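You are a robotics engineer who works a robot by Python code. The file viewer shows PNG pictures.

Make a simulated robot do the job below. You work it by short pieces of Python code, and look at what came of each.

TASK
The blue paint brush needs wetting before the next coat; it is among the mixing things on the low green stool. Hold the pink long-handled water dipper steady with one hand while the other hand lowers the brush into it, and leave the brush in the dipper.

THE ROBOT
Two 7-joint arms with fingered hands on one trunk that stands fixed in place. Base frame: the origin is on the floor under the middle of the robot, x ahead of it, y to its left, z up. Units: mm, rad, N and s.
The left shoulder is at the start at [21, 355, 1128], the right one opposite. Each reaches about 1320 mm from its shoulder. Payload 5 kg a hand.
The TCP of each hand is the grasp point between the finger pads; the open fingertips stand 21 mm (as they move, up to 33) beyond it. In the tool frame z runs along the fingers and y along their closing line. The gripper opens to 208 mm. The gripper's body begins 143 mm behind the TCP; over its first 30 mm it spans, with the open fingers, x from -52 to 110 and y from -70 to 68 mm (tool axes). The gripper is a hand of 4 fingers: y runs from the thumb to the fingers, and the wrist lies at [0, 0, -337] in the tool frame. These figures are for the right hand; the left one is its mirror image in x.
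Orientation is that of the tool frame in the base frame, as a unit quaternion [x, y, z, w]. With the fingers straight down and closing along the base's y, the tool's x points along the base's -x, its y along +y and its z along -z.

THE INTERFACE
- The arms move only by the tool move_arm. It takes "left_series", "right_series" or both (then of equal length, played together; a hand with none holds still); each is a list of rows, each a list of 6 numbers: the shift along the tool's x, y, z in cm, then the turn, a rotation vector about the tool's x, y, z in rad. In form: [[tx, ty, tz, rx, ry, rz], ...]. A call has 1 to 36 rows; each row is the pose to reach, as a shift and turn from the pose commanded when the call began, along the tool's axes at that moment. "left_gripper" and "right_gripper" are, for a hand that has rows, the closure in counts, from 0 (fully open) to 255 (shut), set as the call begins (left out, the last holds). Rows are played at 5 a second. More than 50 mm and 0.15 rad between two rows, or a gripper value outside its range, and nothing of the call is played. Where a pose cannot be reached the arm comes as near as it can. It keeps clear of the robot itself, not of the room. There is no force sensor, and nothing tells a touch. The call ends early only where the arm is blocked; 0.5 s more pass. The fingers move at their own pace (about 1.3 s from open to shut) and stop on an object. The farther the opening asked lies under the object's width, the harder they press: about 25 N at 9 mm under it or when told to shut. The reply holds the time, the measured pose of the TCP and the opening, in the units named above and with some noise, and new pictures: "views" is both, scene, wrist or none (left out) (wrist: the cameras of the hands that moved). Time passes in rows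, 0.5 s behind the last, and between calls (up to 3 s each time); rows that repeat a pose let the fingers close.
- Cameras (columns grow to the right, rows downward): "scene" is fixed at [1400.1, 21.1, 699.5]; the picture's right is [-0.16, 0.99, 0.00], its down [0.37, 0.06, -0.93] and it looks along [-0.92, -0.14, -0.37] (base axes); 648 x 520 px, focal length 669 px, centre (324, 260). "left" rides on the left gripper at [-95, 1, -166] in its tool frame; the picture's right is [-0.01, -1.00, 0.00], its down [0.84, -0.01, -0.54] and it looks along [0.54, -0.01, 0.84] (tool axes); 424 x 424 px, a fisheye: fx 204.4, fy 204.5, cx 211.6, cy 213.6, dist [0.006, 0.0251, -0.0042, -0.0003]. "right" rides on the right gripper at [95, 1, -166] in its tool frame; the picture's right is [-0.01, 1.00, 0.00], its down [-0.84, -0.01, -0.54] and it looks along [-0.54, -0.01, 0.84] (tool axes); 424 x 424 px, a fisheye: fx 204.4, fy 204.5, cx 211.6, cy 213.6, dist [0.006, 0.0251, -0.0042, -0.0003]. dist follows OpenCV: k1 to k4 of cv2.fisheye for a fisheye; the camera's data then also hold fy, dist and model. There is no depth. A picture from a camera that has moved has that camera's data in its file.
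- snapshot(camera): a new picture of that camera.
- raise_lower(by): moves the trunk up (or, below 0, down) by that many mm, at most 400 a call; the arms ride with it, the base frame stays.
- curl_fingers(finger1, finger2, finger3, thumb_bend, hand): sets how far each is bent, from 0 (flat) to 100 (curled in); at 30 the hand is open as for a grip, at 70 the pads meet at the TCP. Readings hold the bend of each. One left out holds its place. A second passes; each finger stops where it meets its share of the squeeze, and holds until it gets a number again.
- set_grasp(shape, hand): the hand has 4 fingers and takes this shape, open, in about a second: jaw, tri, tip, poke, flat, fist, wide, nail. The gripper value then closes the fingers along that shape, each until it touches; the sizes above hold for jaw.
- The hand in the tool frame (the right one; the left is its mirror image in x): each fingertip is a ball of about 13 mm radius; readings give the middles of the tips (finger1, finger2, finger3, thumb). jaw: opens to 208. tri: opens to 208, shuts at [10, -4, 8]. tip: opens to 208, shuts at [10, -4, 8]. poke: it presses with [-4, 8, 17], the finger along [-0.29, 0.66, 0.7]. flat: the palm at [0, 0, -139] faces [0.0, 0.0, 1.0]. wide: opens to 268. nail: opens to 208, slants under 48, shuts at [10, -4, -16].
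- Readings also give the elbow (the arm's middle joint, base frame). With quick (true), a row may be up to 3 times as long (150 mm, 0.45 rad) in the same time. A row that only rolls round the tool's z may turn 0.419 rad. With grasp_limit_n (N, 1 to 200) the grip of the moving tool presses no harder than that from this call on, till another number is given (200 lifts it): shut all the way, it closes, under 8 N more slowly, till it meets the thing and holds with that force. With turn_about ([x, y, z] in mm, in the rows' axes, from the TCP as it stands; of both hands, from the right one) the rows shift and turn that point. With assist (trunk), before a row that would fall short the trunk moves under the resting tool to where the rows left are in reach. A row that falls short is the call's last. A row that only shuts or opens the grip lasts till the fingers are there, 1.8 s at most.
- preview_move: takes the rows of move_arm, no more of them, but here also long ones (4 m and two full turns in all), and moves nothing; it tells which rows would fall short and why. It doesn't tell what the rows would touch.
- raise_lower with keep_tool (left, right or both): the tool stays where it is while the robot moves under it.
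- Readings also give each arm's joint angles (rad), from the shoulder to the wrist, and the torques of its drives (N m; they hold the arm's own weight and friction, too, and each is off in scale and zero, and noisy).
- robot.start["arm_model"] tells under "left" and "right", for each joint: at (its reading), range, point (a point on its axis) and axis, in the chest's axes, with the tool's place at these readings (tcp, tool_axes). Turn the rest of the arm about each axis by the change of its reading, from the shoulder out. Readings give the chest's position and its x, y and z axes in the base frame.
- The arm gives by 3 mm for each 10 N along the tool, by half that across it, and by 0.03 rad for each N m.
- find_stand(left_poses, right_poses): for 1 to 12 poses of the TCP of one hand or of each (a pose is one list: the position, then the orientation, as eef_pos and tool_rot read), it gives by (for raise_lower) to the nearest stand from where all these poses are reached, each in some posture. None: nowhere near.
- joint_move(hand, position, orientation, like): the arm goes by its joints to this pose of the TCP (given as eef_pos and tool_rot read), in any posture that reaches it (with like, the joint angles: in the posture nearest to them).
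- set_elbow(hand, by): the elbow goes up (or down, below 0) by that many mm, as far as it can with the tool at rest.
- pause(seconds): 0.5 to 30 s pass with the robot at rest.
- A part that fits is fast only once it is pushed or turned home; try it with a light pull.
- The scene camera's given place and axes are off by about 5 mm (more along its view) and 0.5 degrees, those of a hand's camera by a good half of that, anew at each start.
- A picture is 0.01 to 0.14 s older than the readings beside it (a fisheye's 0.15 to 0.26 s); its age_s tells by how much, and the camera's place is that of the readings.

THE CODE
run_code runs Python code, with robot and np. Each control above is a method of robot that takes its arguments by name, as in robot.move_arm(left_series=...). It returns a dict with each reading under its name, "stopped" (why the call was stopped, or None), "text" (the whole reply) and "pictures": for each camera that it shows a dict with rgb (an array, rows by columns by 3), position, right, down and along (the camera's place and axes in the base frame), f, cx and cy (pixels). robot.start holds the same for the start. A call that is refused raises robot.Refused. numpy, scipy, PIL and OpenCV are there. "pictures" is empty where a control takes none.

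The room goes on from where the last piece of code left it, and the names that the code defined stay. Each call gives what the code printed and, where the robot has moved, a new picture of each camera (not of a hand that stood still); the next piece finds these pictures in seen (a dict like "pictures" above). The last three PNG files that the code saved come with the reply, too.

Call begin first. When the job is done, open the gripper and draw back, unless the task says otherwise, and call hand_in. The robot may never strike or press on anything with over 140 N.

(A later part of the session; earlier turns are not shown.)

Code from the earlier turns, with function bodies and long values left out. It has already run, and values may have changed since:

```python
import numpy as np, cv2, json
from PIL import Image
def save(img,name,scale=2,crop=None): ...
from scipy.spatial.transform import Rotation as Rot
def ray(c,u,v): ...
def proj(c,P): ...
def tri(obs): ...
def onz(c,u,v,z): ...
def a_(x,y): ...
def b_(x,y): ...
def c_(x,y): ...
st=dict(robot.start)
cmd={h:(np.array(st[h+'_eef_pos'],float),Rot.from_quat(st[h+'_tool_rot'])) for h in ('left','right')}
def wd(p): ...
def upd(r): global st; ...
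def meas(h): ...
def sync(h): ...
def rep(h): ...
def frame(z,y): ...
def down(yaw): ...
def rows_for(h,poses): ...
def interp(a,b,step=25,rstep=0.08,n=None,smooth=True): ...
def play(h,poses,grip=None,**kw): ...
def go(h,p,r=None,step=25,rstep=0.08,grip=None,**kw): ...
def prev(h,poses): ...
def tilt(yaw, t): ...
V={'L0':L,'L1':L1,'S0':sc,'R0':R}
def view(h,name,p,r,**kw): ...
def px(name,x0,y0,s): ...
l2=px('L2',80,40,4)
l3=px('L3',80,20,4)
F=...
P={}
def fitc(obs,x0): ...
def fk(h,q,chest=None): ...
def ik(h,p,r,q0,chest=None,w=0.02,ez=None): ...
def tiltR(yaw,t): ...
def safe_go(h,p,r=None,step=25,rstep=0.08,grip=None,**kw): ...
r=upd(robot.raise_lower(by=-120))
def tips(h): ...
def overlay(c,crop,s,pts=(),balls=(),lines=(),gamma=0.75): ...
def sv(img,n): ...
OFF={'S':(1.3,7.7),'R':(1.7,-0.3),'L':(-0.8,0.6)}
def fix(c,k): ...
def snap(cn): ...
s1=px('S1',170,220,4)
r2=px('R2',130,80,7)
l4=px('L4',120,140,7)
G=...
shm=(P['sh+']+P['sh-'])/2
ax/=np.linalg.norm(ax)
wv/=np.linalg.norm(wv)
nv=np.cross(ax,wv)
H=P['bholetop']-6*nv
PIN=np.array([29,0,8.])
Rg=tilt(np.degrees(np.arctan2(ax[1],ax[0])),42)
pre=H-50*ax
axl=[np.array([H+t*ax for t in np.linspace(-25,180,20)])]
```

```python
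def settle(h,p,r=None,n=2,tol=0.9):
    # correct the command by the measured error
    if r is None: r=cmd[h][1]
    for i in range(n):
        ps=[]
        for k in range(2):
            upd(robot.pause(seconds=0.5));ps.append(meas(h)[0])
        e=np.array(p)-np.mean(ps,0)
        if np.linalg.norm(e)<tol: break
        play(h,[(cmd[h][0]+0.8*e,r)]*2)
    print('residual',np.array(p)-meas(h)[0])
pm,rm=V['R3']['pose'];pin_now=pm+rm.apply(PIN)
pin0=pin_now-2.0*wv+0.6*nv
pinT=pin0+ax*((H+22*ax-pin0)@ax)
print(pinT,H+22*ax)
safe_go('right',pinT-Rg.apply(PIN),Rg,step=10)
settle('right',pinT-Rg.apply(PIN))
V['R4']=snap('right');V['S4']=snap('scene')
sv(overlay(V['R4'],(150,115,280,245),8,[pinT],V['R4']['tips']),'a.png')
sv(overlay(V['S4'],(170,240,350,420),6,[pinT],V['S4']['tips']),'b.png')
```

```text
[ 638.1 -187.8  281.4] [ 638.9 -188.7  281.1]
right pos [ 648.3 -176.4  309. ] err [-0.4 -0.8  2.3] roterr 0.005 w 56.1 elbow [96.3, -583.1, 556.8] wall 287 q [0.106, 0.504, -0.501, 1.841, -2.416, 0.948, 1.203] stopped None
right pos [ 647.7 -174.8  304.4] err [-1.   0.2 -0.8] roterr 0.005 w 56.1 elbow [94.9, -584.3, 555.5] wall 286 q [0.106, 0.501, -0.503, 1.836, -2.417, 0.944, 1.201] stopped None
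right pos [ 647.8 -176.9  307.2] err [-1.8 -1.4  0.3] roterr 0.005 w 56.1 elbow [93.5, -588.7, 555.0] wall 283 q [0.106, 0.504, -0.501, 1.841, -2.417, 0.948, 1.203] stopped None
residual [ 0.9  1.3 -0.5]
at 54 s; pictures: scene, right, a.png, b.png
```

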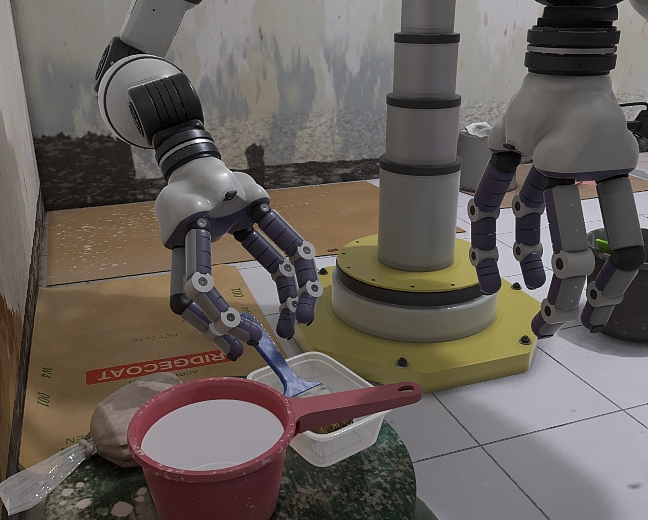

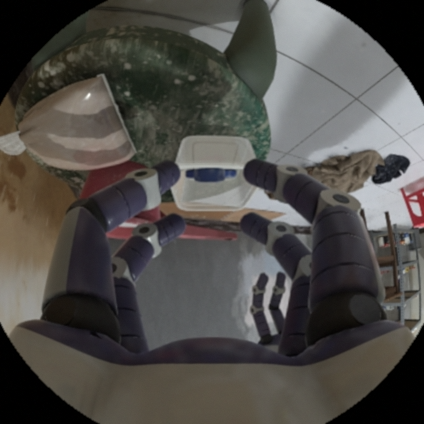

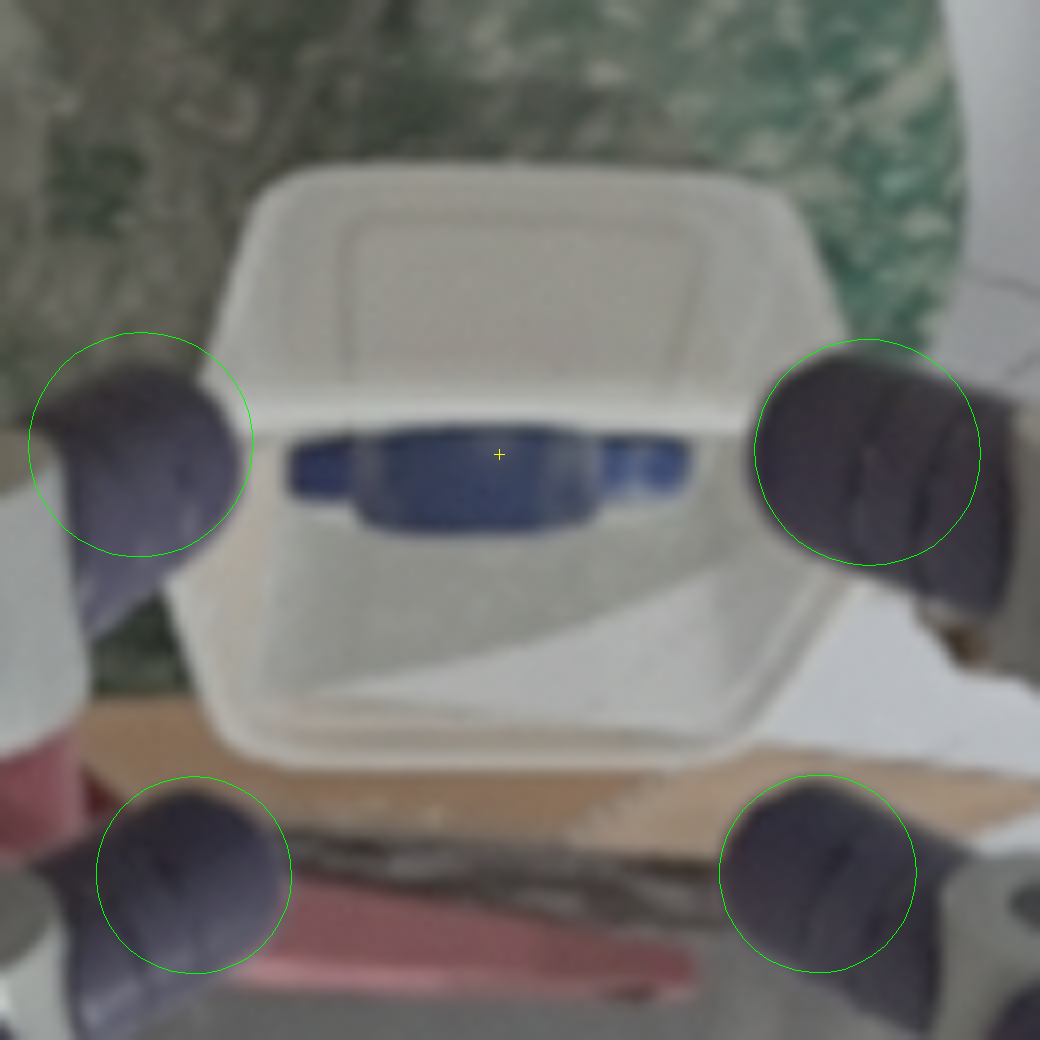

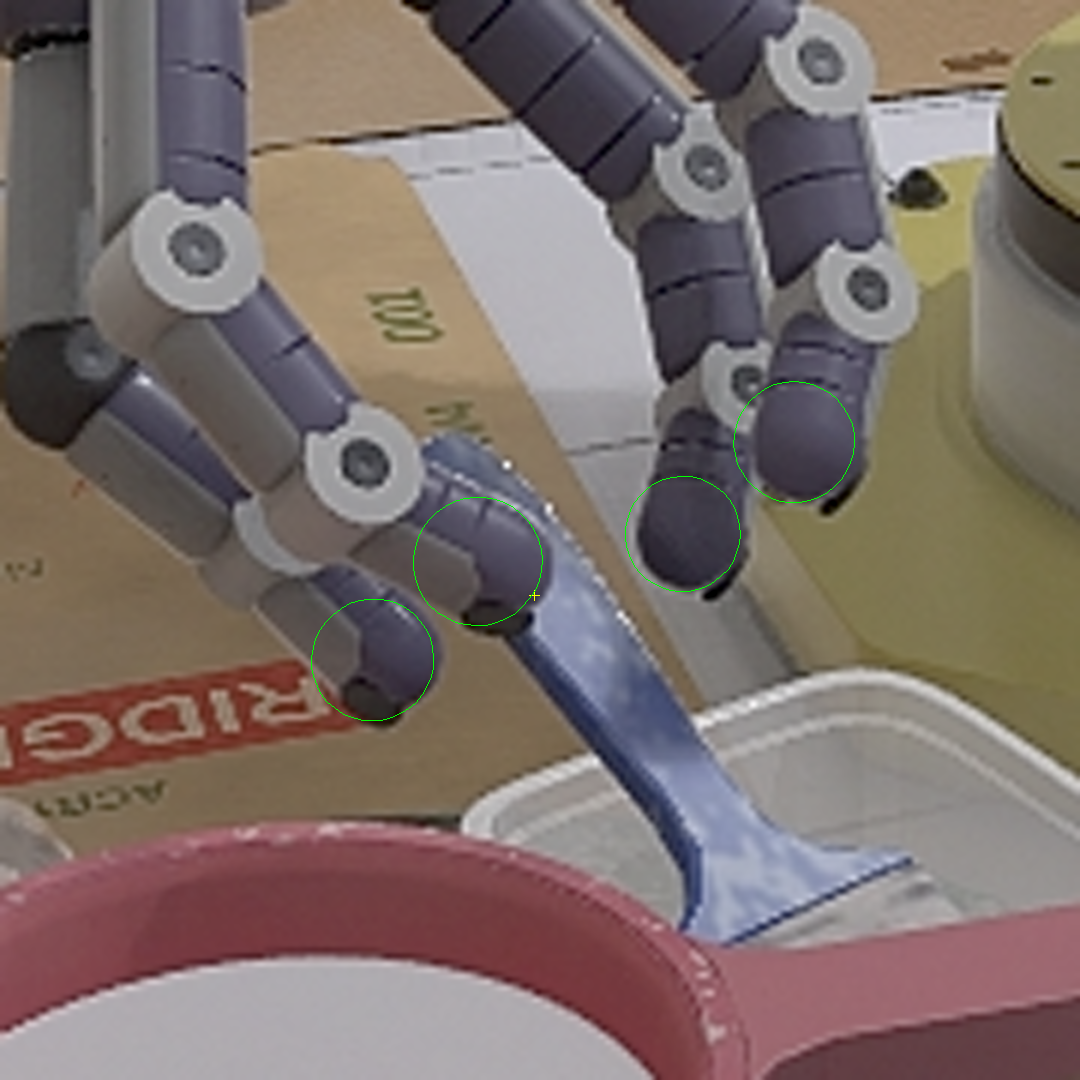

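```python
play('right',[(cmd['right'][0]+1.2*nv-1.3*wv,Rg)]*6,grip=208)
upd(robot.pause(seconds=0.6))
V['R5']=snap('right');V['S5']=snap('scene')
sv(overlay(V['R5'],(150,115,280,245),8),'a.png')
print(st['right_fingertips'])
```

```text
right pos [ 649.2 -176.4  307.3] err [-1.7 -0.4 -0.6] roterr 0.005 w 37.6 elbow [94.8, -587.1, 558.6] wall 284 q [0.108, 0.503, -0.499, 1.84, -2.416, 0.949, 1.203] stopped None
[[28.6, 30.8, 8.5], [-28.0, 31.9, 7.0], [-28.4, -30.6, 8.1], [29.7, -32.6, 9.1]]
at 56 s; pictures: scene, right, a.png
```

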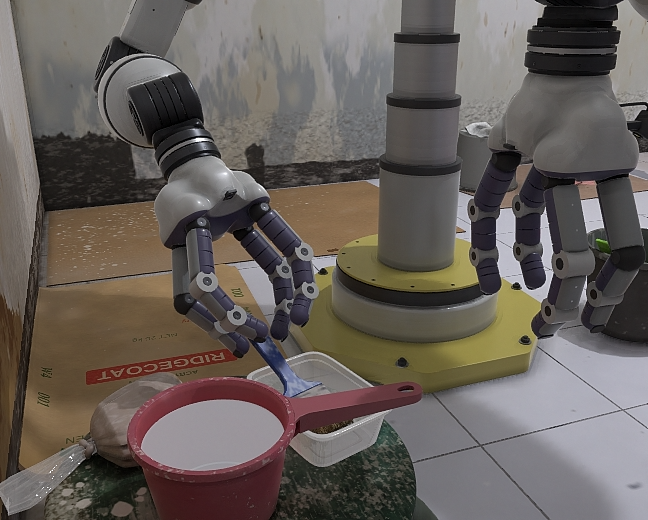

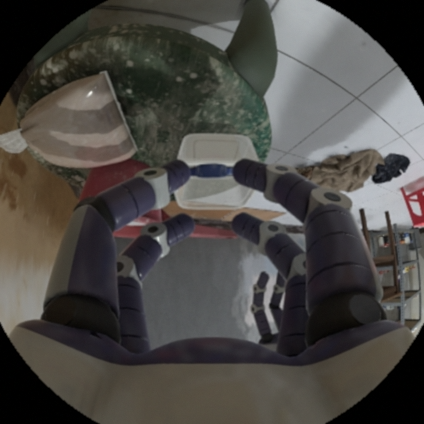

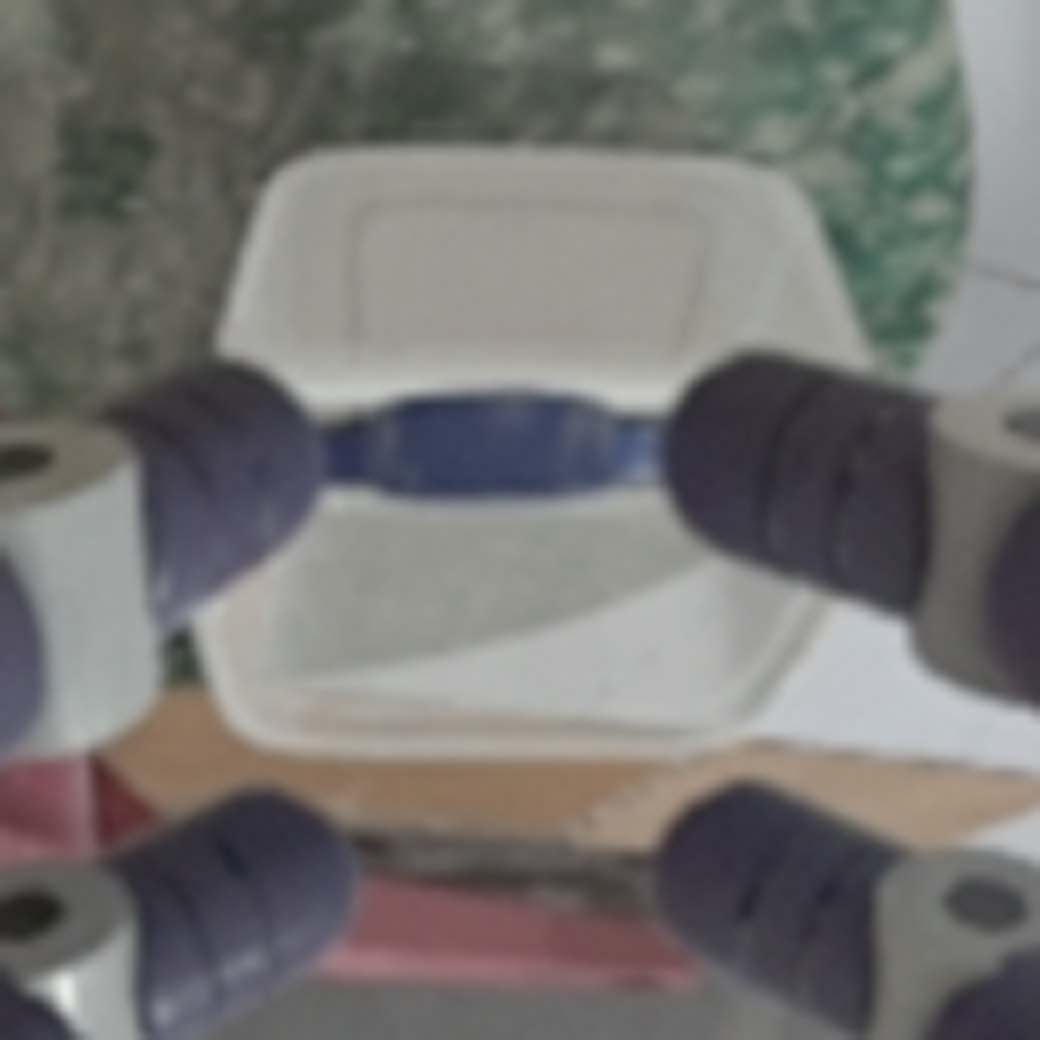

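```python
r=play('right',[cmd['right']]*10,grip=255,grasp_limit_n=6);print(r['right_fingertips'],r['right_bend'])
A=snap('right')
r=play('right',[cmd['right']]*8,grip=255,grasp_limit_n=18);print(r['right_fingertips'],r['right_bend'])
V['R6']=snap('right');V['S6']=snap('scene')
sv(np.hstack([overlay(A,(150,115,280,245),6),overlay(V['R6'],(150,115,280,245),6)]),'a.png')
sv(overlay(V['S6'],(200,270,400,470),5),'b.png')
```

```text
right pos [ 649.2 -176.4  307.2] err [-1.7 -0.4 -0.7] roterr 0.004 w 16.1 elbow [94.8, -587.1, 558.6] wall 284 q [0.108, 0.503, -0.499, 1.841, -2.417, 0.949, 1.203] stopped None
[[29.6, 23.7, 8.2], [-28.5, 9.9, 6.9], [-28.8, -10.3, 7.5], [30.2, -23.9, 7.6]] [66.0, 71.0, 71.0, 65.0]
right pos [ 649.2 -176.4  307.2] err [-1.7 -0.4 -0.7] roterr 0.004 w 15.5 elbow [94.8, -587.1, 558.6] wall 284 q [0.108, 0.503, -0.499, 1.84, -2.417, 0.949, 1.203] stopped None
[[29.1, 23.5, 7.9], [-28.3, 9.7, 7.5], [-28.7, -9.2, 6.8], [30.4, -22.1, 7.1]] [66.0, 71.0, 71.0, 65.0]
at 61 s; pictures: scene, right, a.png, b.png
```

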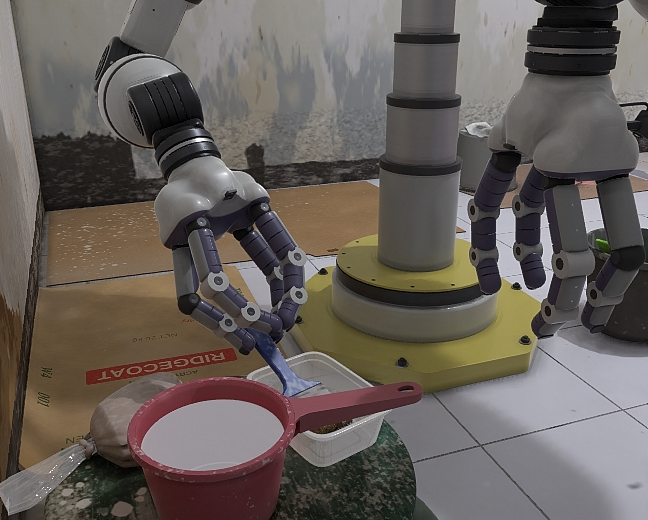

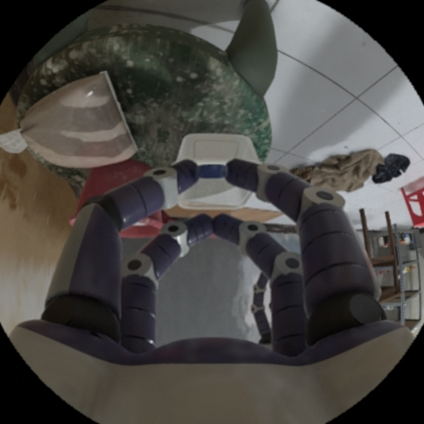

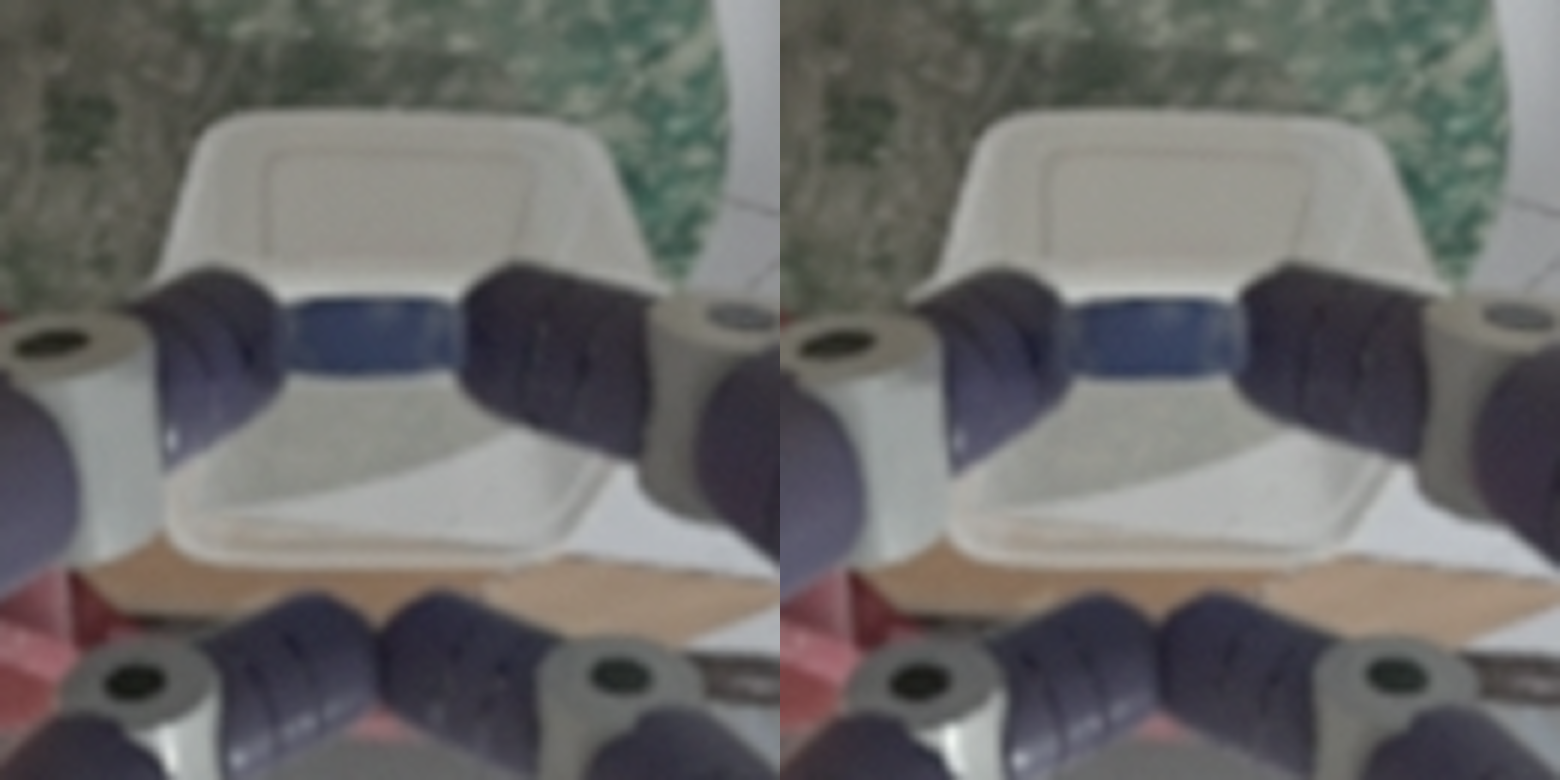

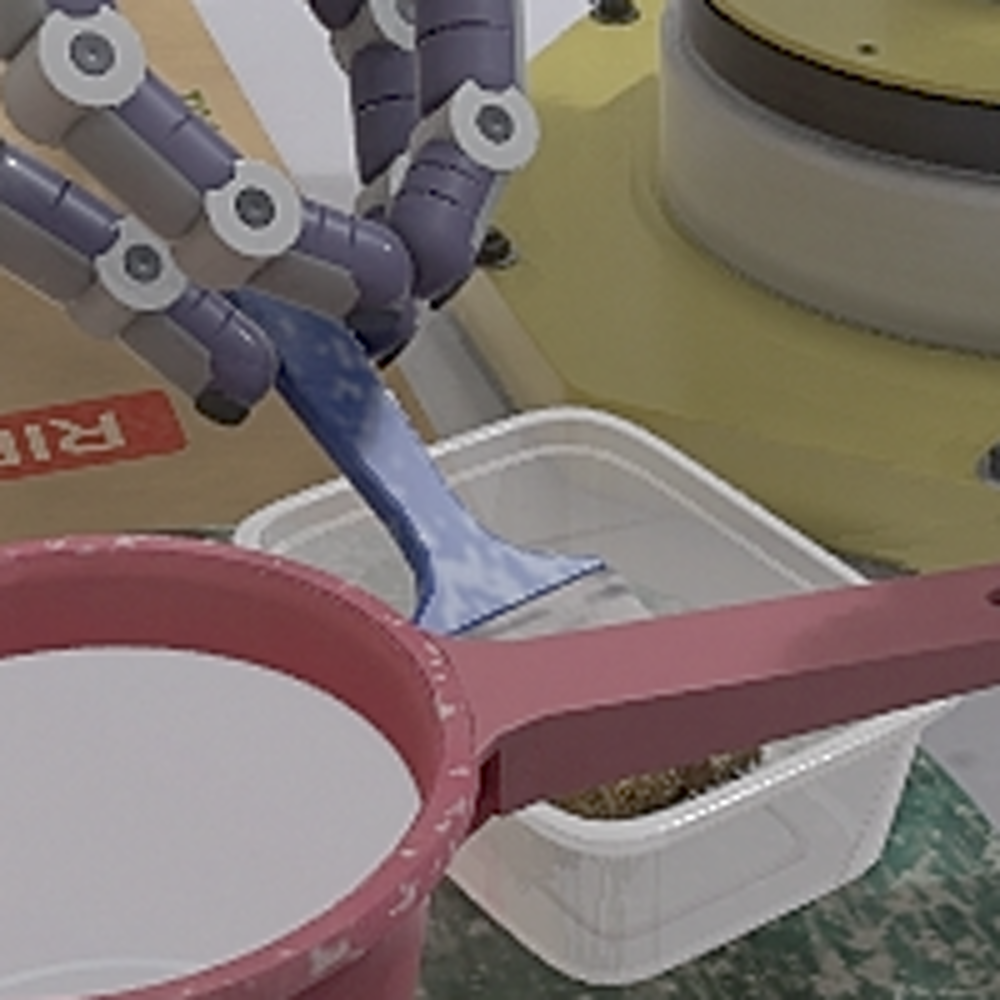

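```python
play('right',[cmd['right']]*4,grip=255,grasp_limit_n=25)
pm,rm=meas('right')
T0=H+182*ax
# brush model in the tool frame
BT=rm.inv().apply(T0-pm);BAX=rm.inv().apply(ax);BW=rm.inv().apply(wv);BN=rm.inv().apply(nv)
print(BT,BAX.round(2).tolist())
def brush_lines(h='right'):
    p,r=meas(h)
    def w(s,t): return p+r.apply(BT-s*BAX+t*BW)
    return [np.array([w(0,-35),w(0,35),w(65,34),w(85,9),w(170,13),w(204,0),w(170,-13),w(85,-9),w(65,-34),w(0,-35)])]
def about(pose,c,rot,shift=(0,0,0)):
    p,r=pose;return (c+rot.apply(p-c)+np.array(shift,float),rot*r)
p0=cmd['right']
poses=[about(p0,T0,Rot.from_rotvec(wv*np.radians(30*s)),(0,0,6*min(1,s*3))) for s in np.linspace(0,1,17)[1:]]
print(poses[-1][0],poses[-1][1].apply([0,0,1]).round(2).tolist())
t=prev('right',poses)['text']
if 'every row' in t: play('right',poses)
upd(robot.pause(seconds=0.6))
V['R7']=snap('right');V['S7']=snap('scene')
sv(overlay(V['R7'],(130,95,300,265),6,lines=brush_lines()),'a.png')
sv(overlay(V['S7'],(200,250,420,470),5,lines=brush_lines()),'b.png')
```

```text
right pos [ 649.2 -176.4  307.2] err [-1.7 -0.4 -0.7] roterr 0.005 w 15.4 elbow [94.8, -587.1, 558.6] wall 284 q [0.108, 0.503, -0.499, 1.84, -2.417, 0.949, 1.203] stopped None
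[-26.   -1.  158.7] [-0.35, -0.0, 0.94]
[ 694.8 -125.   362.5] [0.14, 0.16, -0.98]
every row is in reach
right fingertips at the last pose, as now bent (base frame): [[659.0, -130.0, 349.0], [706.0, -96.0, 362.0], [721.0, -108.0, 362.0], [693.0, -160.0, 348.0]]
right pos [ 693.1 -123.8  362.8] err [-1.7  1.2  0.3] roterr 0.005 w 15.4 elbow [302.7, -483.7, 597.8] wall 278 q [0.567, 0.307, -0.752, 1.66, -2.534, 1.632, 1.492] stopped None
at 66 s; pictures: scene, right, a.png, b.png
```

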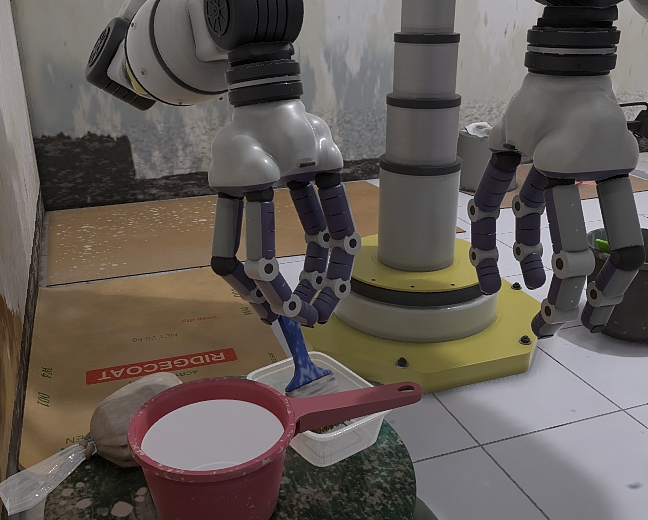

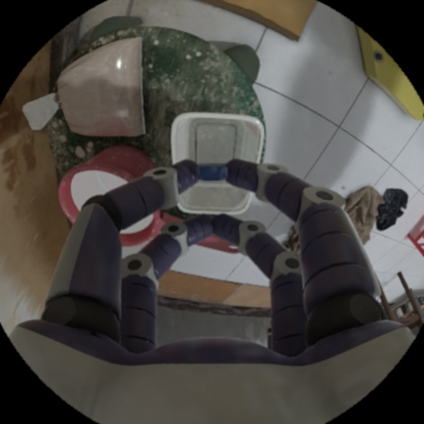

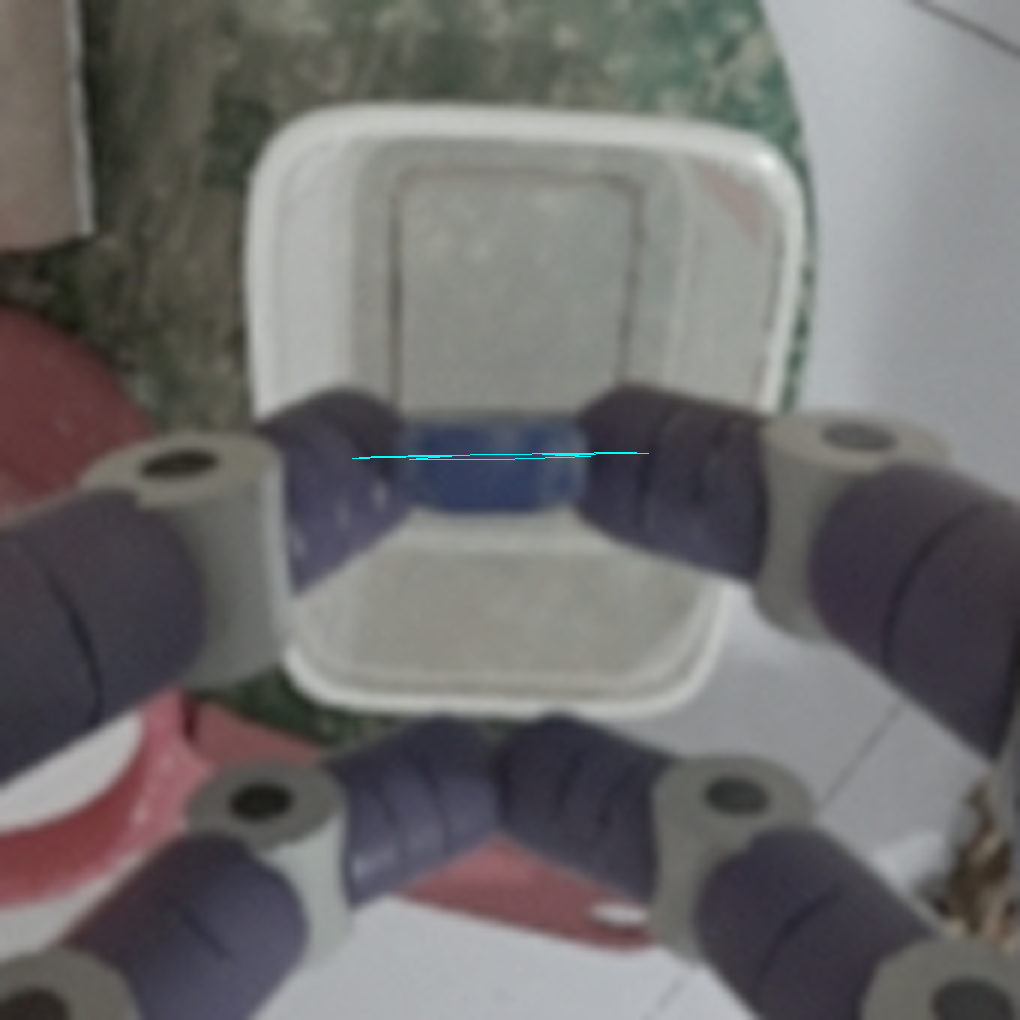

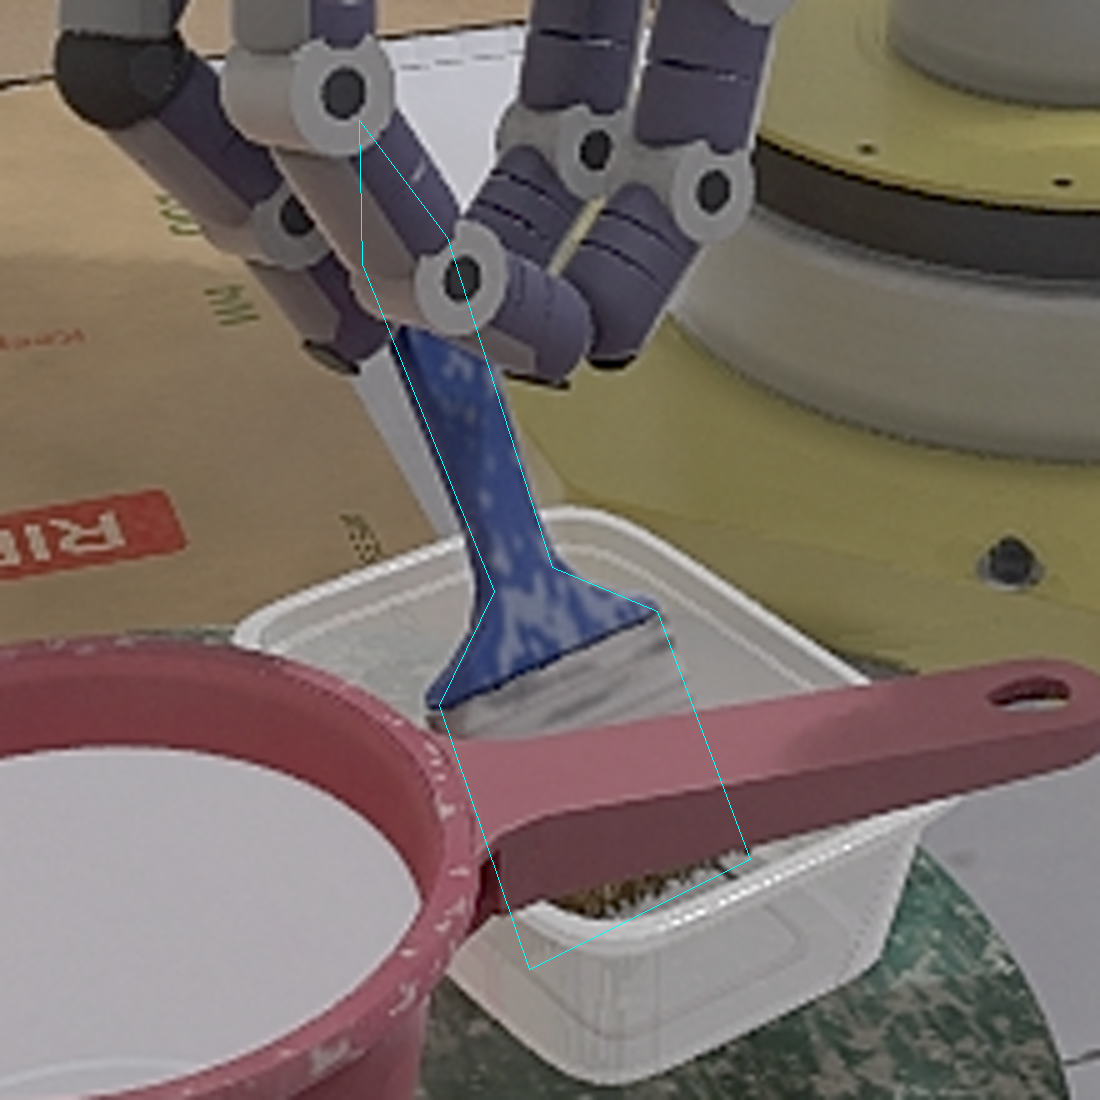

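```python
safe_go('right',cmd['right'][0]+np.array([-5,-6,140.]),step=10)
upd(robot.pause(seconds=0.6))
V['R8']=snap('right');V['S8']=snap('scene')
sv(overlay(V['R8'],(130,95,300,265),6,lines=brush_lines()),'a.png')
sv(overlay(V['S8'],(200,170,420,390),5,lines=brush_lines()),'b.png')
```

```text
right pos [ 686.4 -131.2  501.1] err [-3.4 -0.2 -1.4] roterr 0.005 w 15.4 elbow [367.3, -539.0, 672.9] wall 199 q [0.777, 0.419, -0.846, 1.82, -2.293, 1.752, 1.676] stopped None
at 70 s; pictures: scene, right, a.png, b.png
```

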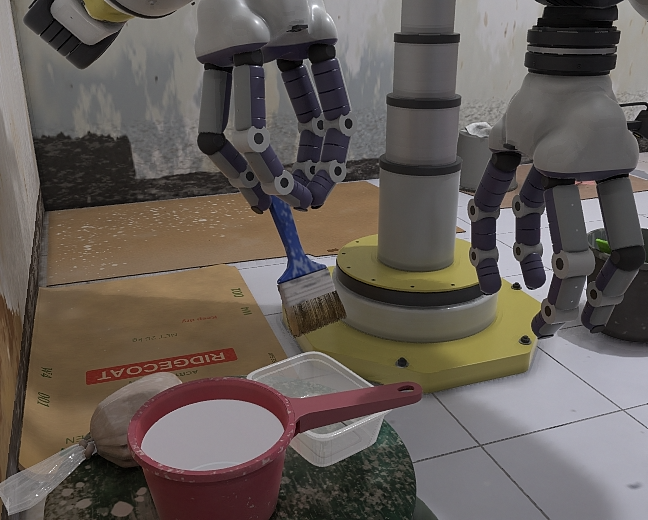

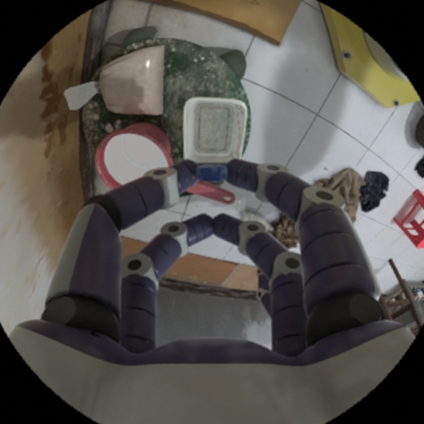

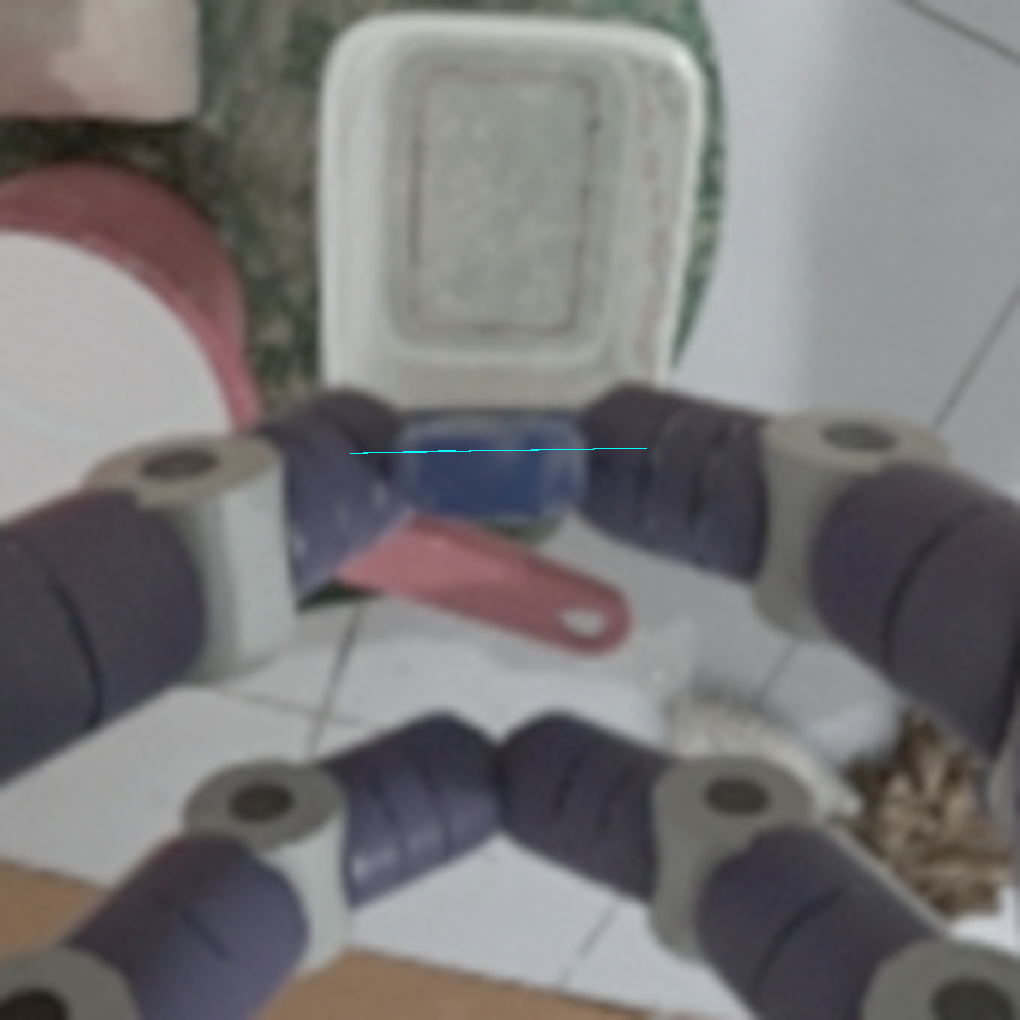

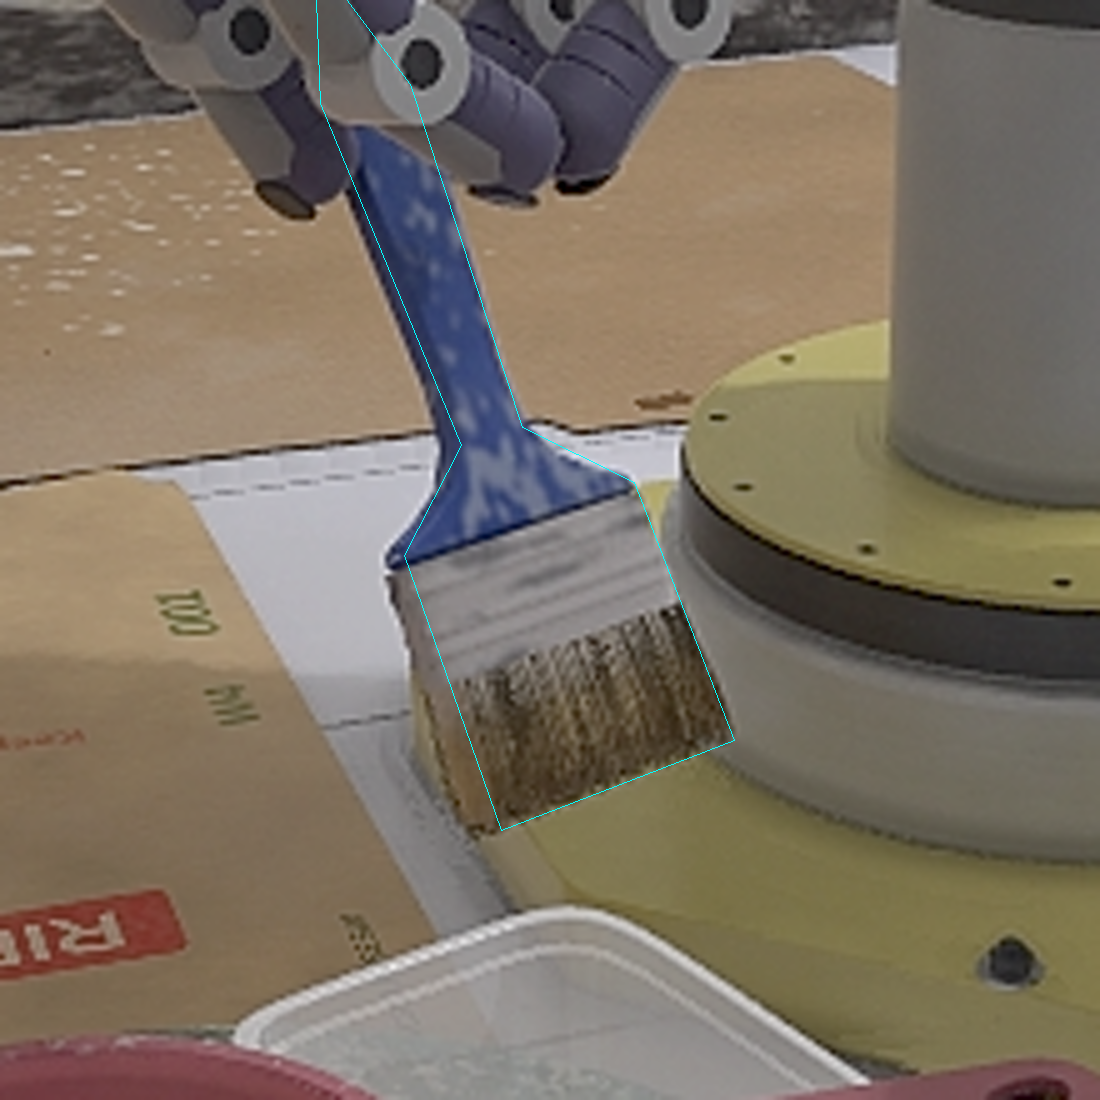

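```python
def tip_pose(T,r): return np.array(T,float)-r.apply(BT)
r=upd(robot.set_elbow(hand='right',by=-30));rep('right')
Rm=tilt(57,12);safe_go('right',tip_pose([750,-150,355],Rm),Rm,step=12)
if wd(st['right_elbow'])>170:
    Rm=tilt(65,12);safe_go('right',tip_pose([775,-205,355],Rm),Rm,step=12)
upd(robot.pause(seconds=0.6))
V['S9']=snap('scene')
sv(overlay(V['S9'],(120,170,340,390),5,lines=brush_lines()),'b.png')
```

```text
right pos [ 687.  -131.2  502.1] err [-2.8 -0.2 -0.4] roterr 0.008 w 15.4 elbow [355.2, -513.2, 648.7] wall 228 q [0.716, 0.363, -0.756, 1.817, -2.363, 1.815, 1.614] stopped None
right pos [ 719.1 -198.5  505.9] err [ 1.7 -0.   1.1] roterr 0.012 w 15.4 elbow [359.2, -569.9, 683.0] wall 176 q [0.771, 0.485, -0.761, 1.759, -2.224, 1.74, 1.426] stopped None
right pos [ 749.7 -258.1  506.4] err [ 0.3 -0.5  1.6] roterr 0.007 w 15.4 elbow [362.1, -600.6, 706.5] wall 147 q [0.81, 0.55, -0.745, 1.665, -2.138, 1.702, 1.18] stopped None
at 75 s; pictures: scene, right, b.png
```

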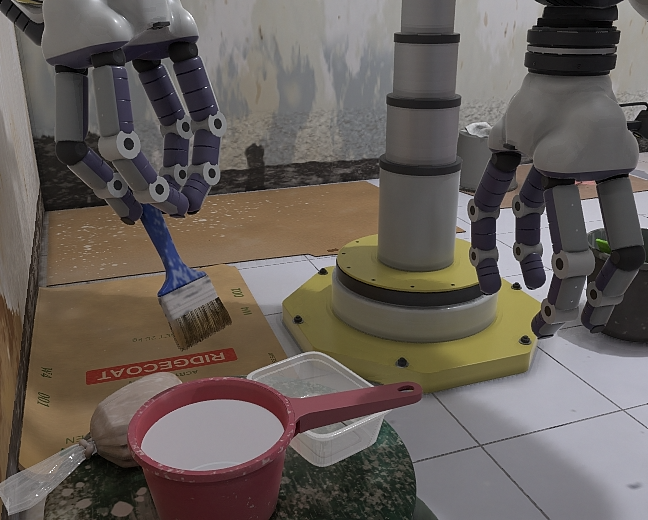

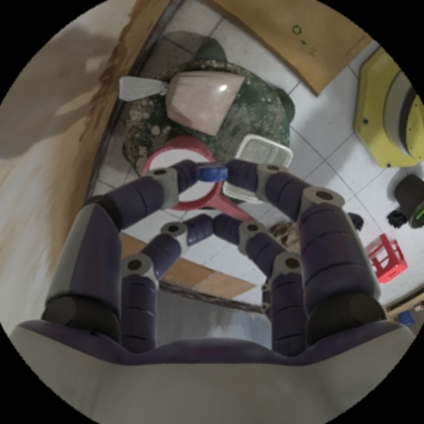

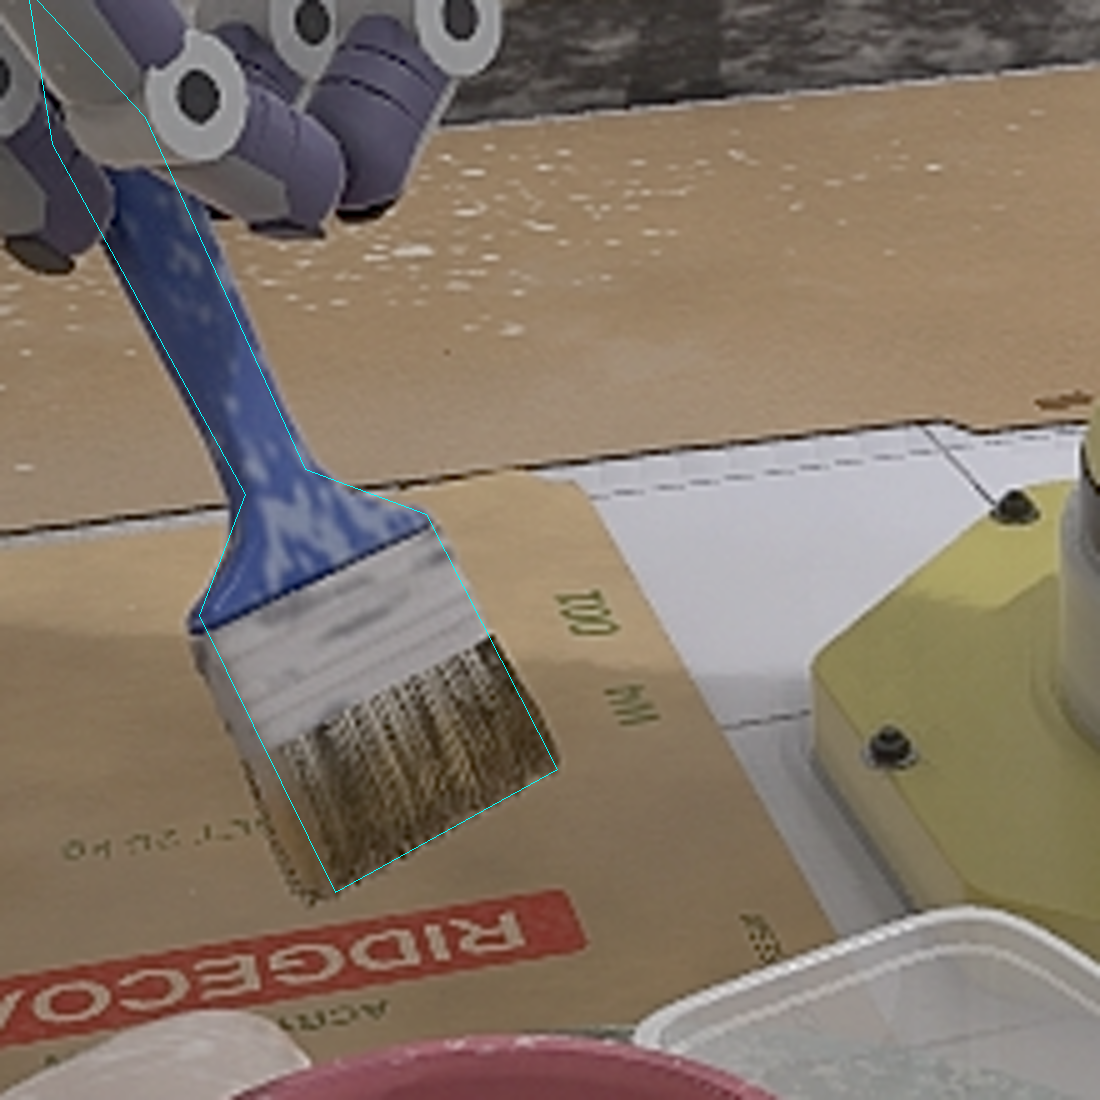

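```python
r=upd(robot.set_elbow(hand='right',by=-60));rep('right')
C=np.array([856.,-182.,0]);dh=P['dholetop']-C;dh[2]=0;print(np.linalg.norm(dh));dh/=np.linalg.norm(dh);hy=np.degrees(np.arctan2(dh[1],dh[0]));print(hy)
GL=C+160*dh+np.array([0,0,306.])
safe_go('left',GL+np.array([0,0,65]),down(hy),grip=180,step=20)
upd(robot.pause(seconds=0.6))
V['L5']=snap('left');V['S10']=snap('scene')
dw=np.cross([0,0,1],dh)
def circ(c,r,z): 
    a=np.linspace(0,2*np.pi,60);return np.stack([c[0]+r*np.cos(a),c[1]+r*np.sin(a),0*a+z],1)
def hl(): 
    w=lambda r,t,z:C+r*dh+t*dw+np.array([0,0,z])
    return [np.array([w(r,t,304.5) for r in np.linspace(100,215,8)]) for t in (-14,14)]+[circ(C,84,303)]
sv(overlay(V['L5'],(130,110,300,330),5,[P['dholetop']],V['L5']['tips'],hl()),'a.png')
sv(overlay(V['S10'],(110,280,480,500),4,[P['dholetop']],tips('left'),hl()),'b.png')
```

```text
right pos [ 750.1 -258.2  506. ] err [ 0.7 -0.6  1.2] roterr 0.006 w 15.4 elbow [343.5, -535.7, 645.5] wall 213 q [0.679, 0.387, -0.49, 1.667, -2.353, 1.869, 1.044] stopped None
210.41368549805733
114.91030187967529
left pos [788.9 -38.  369. ] err [ 0.3 -1.1 -2. ] roterr 0.006 w 60.8 elbow [482.1, 311.2, 775.7] wall 898 q [1.115, -0.016, -1.337, 0.93, 1.042, -1.466, -1.791] stopped None
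at 79 s; pictures: scene, left, a.png, b.png
```

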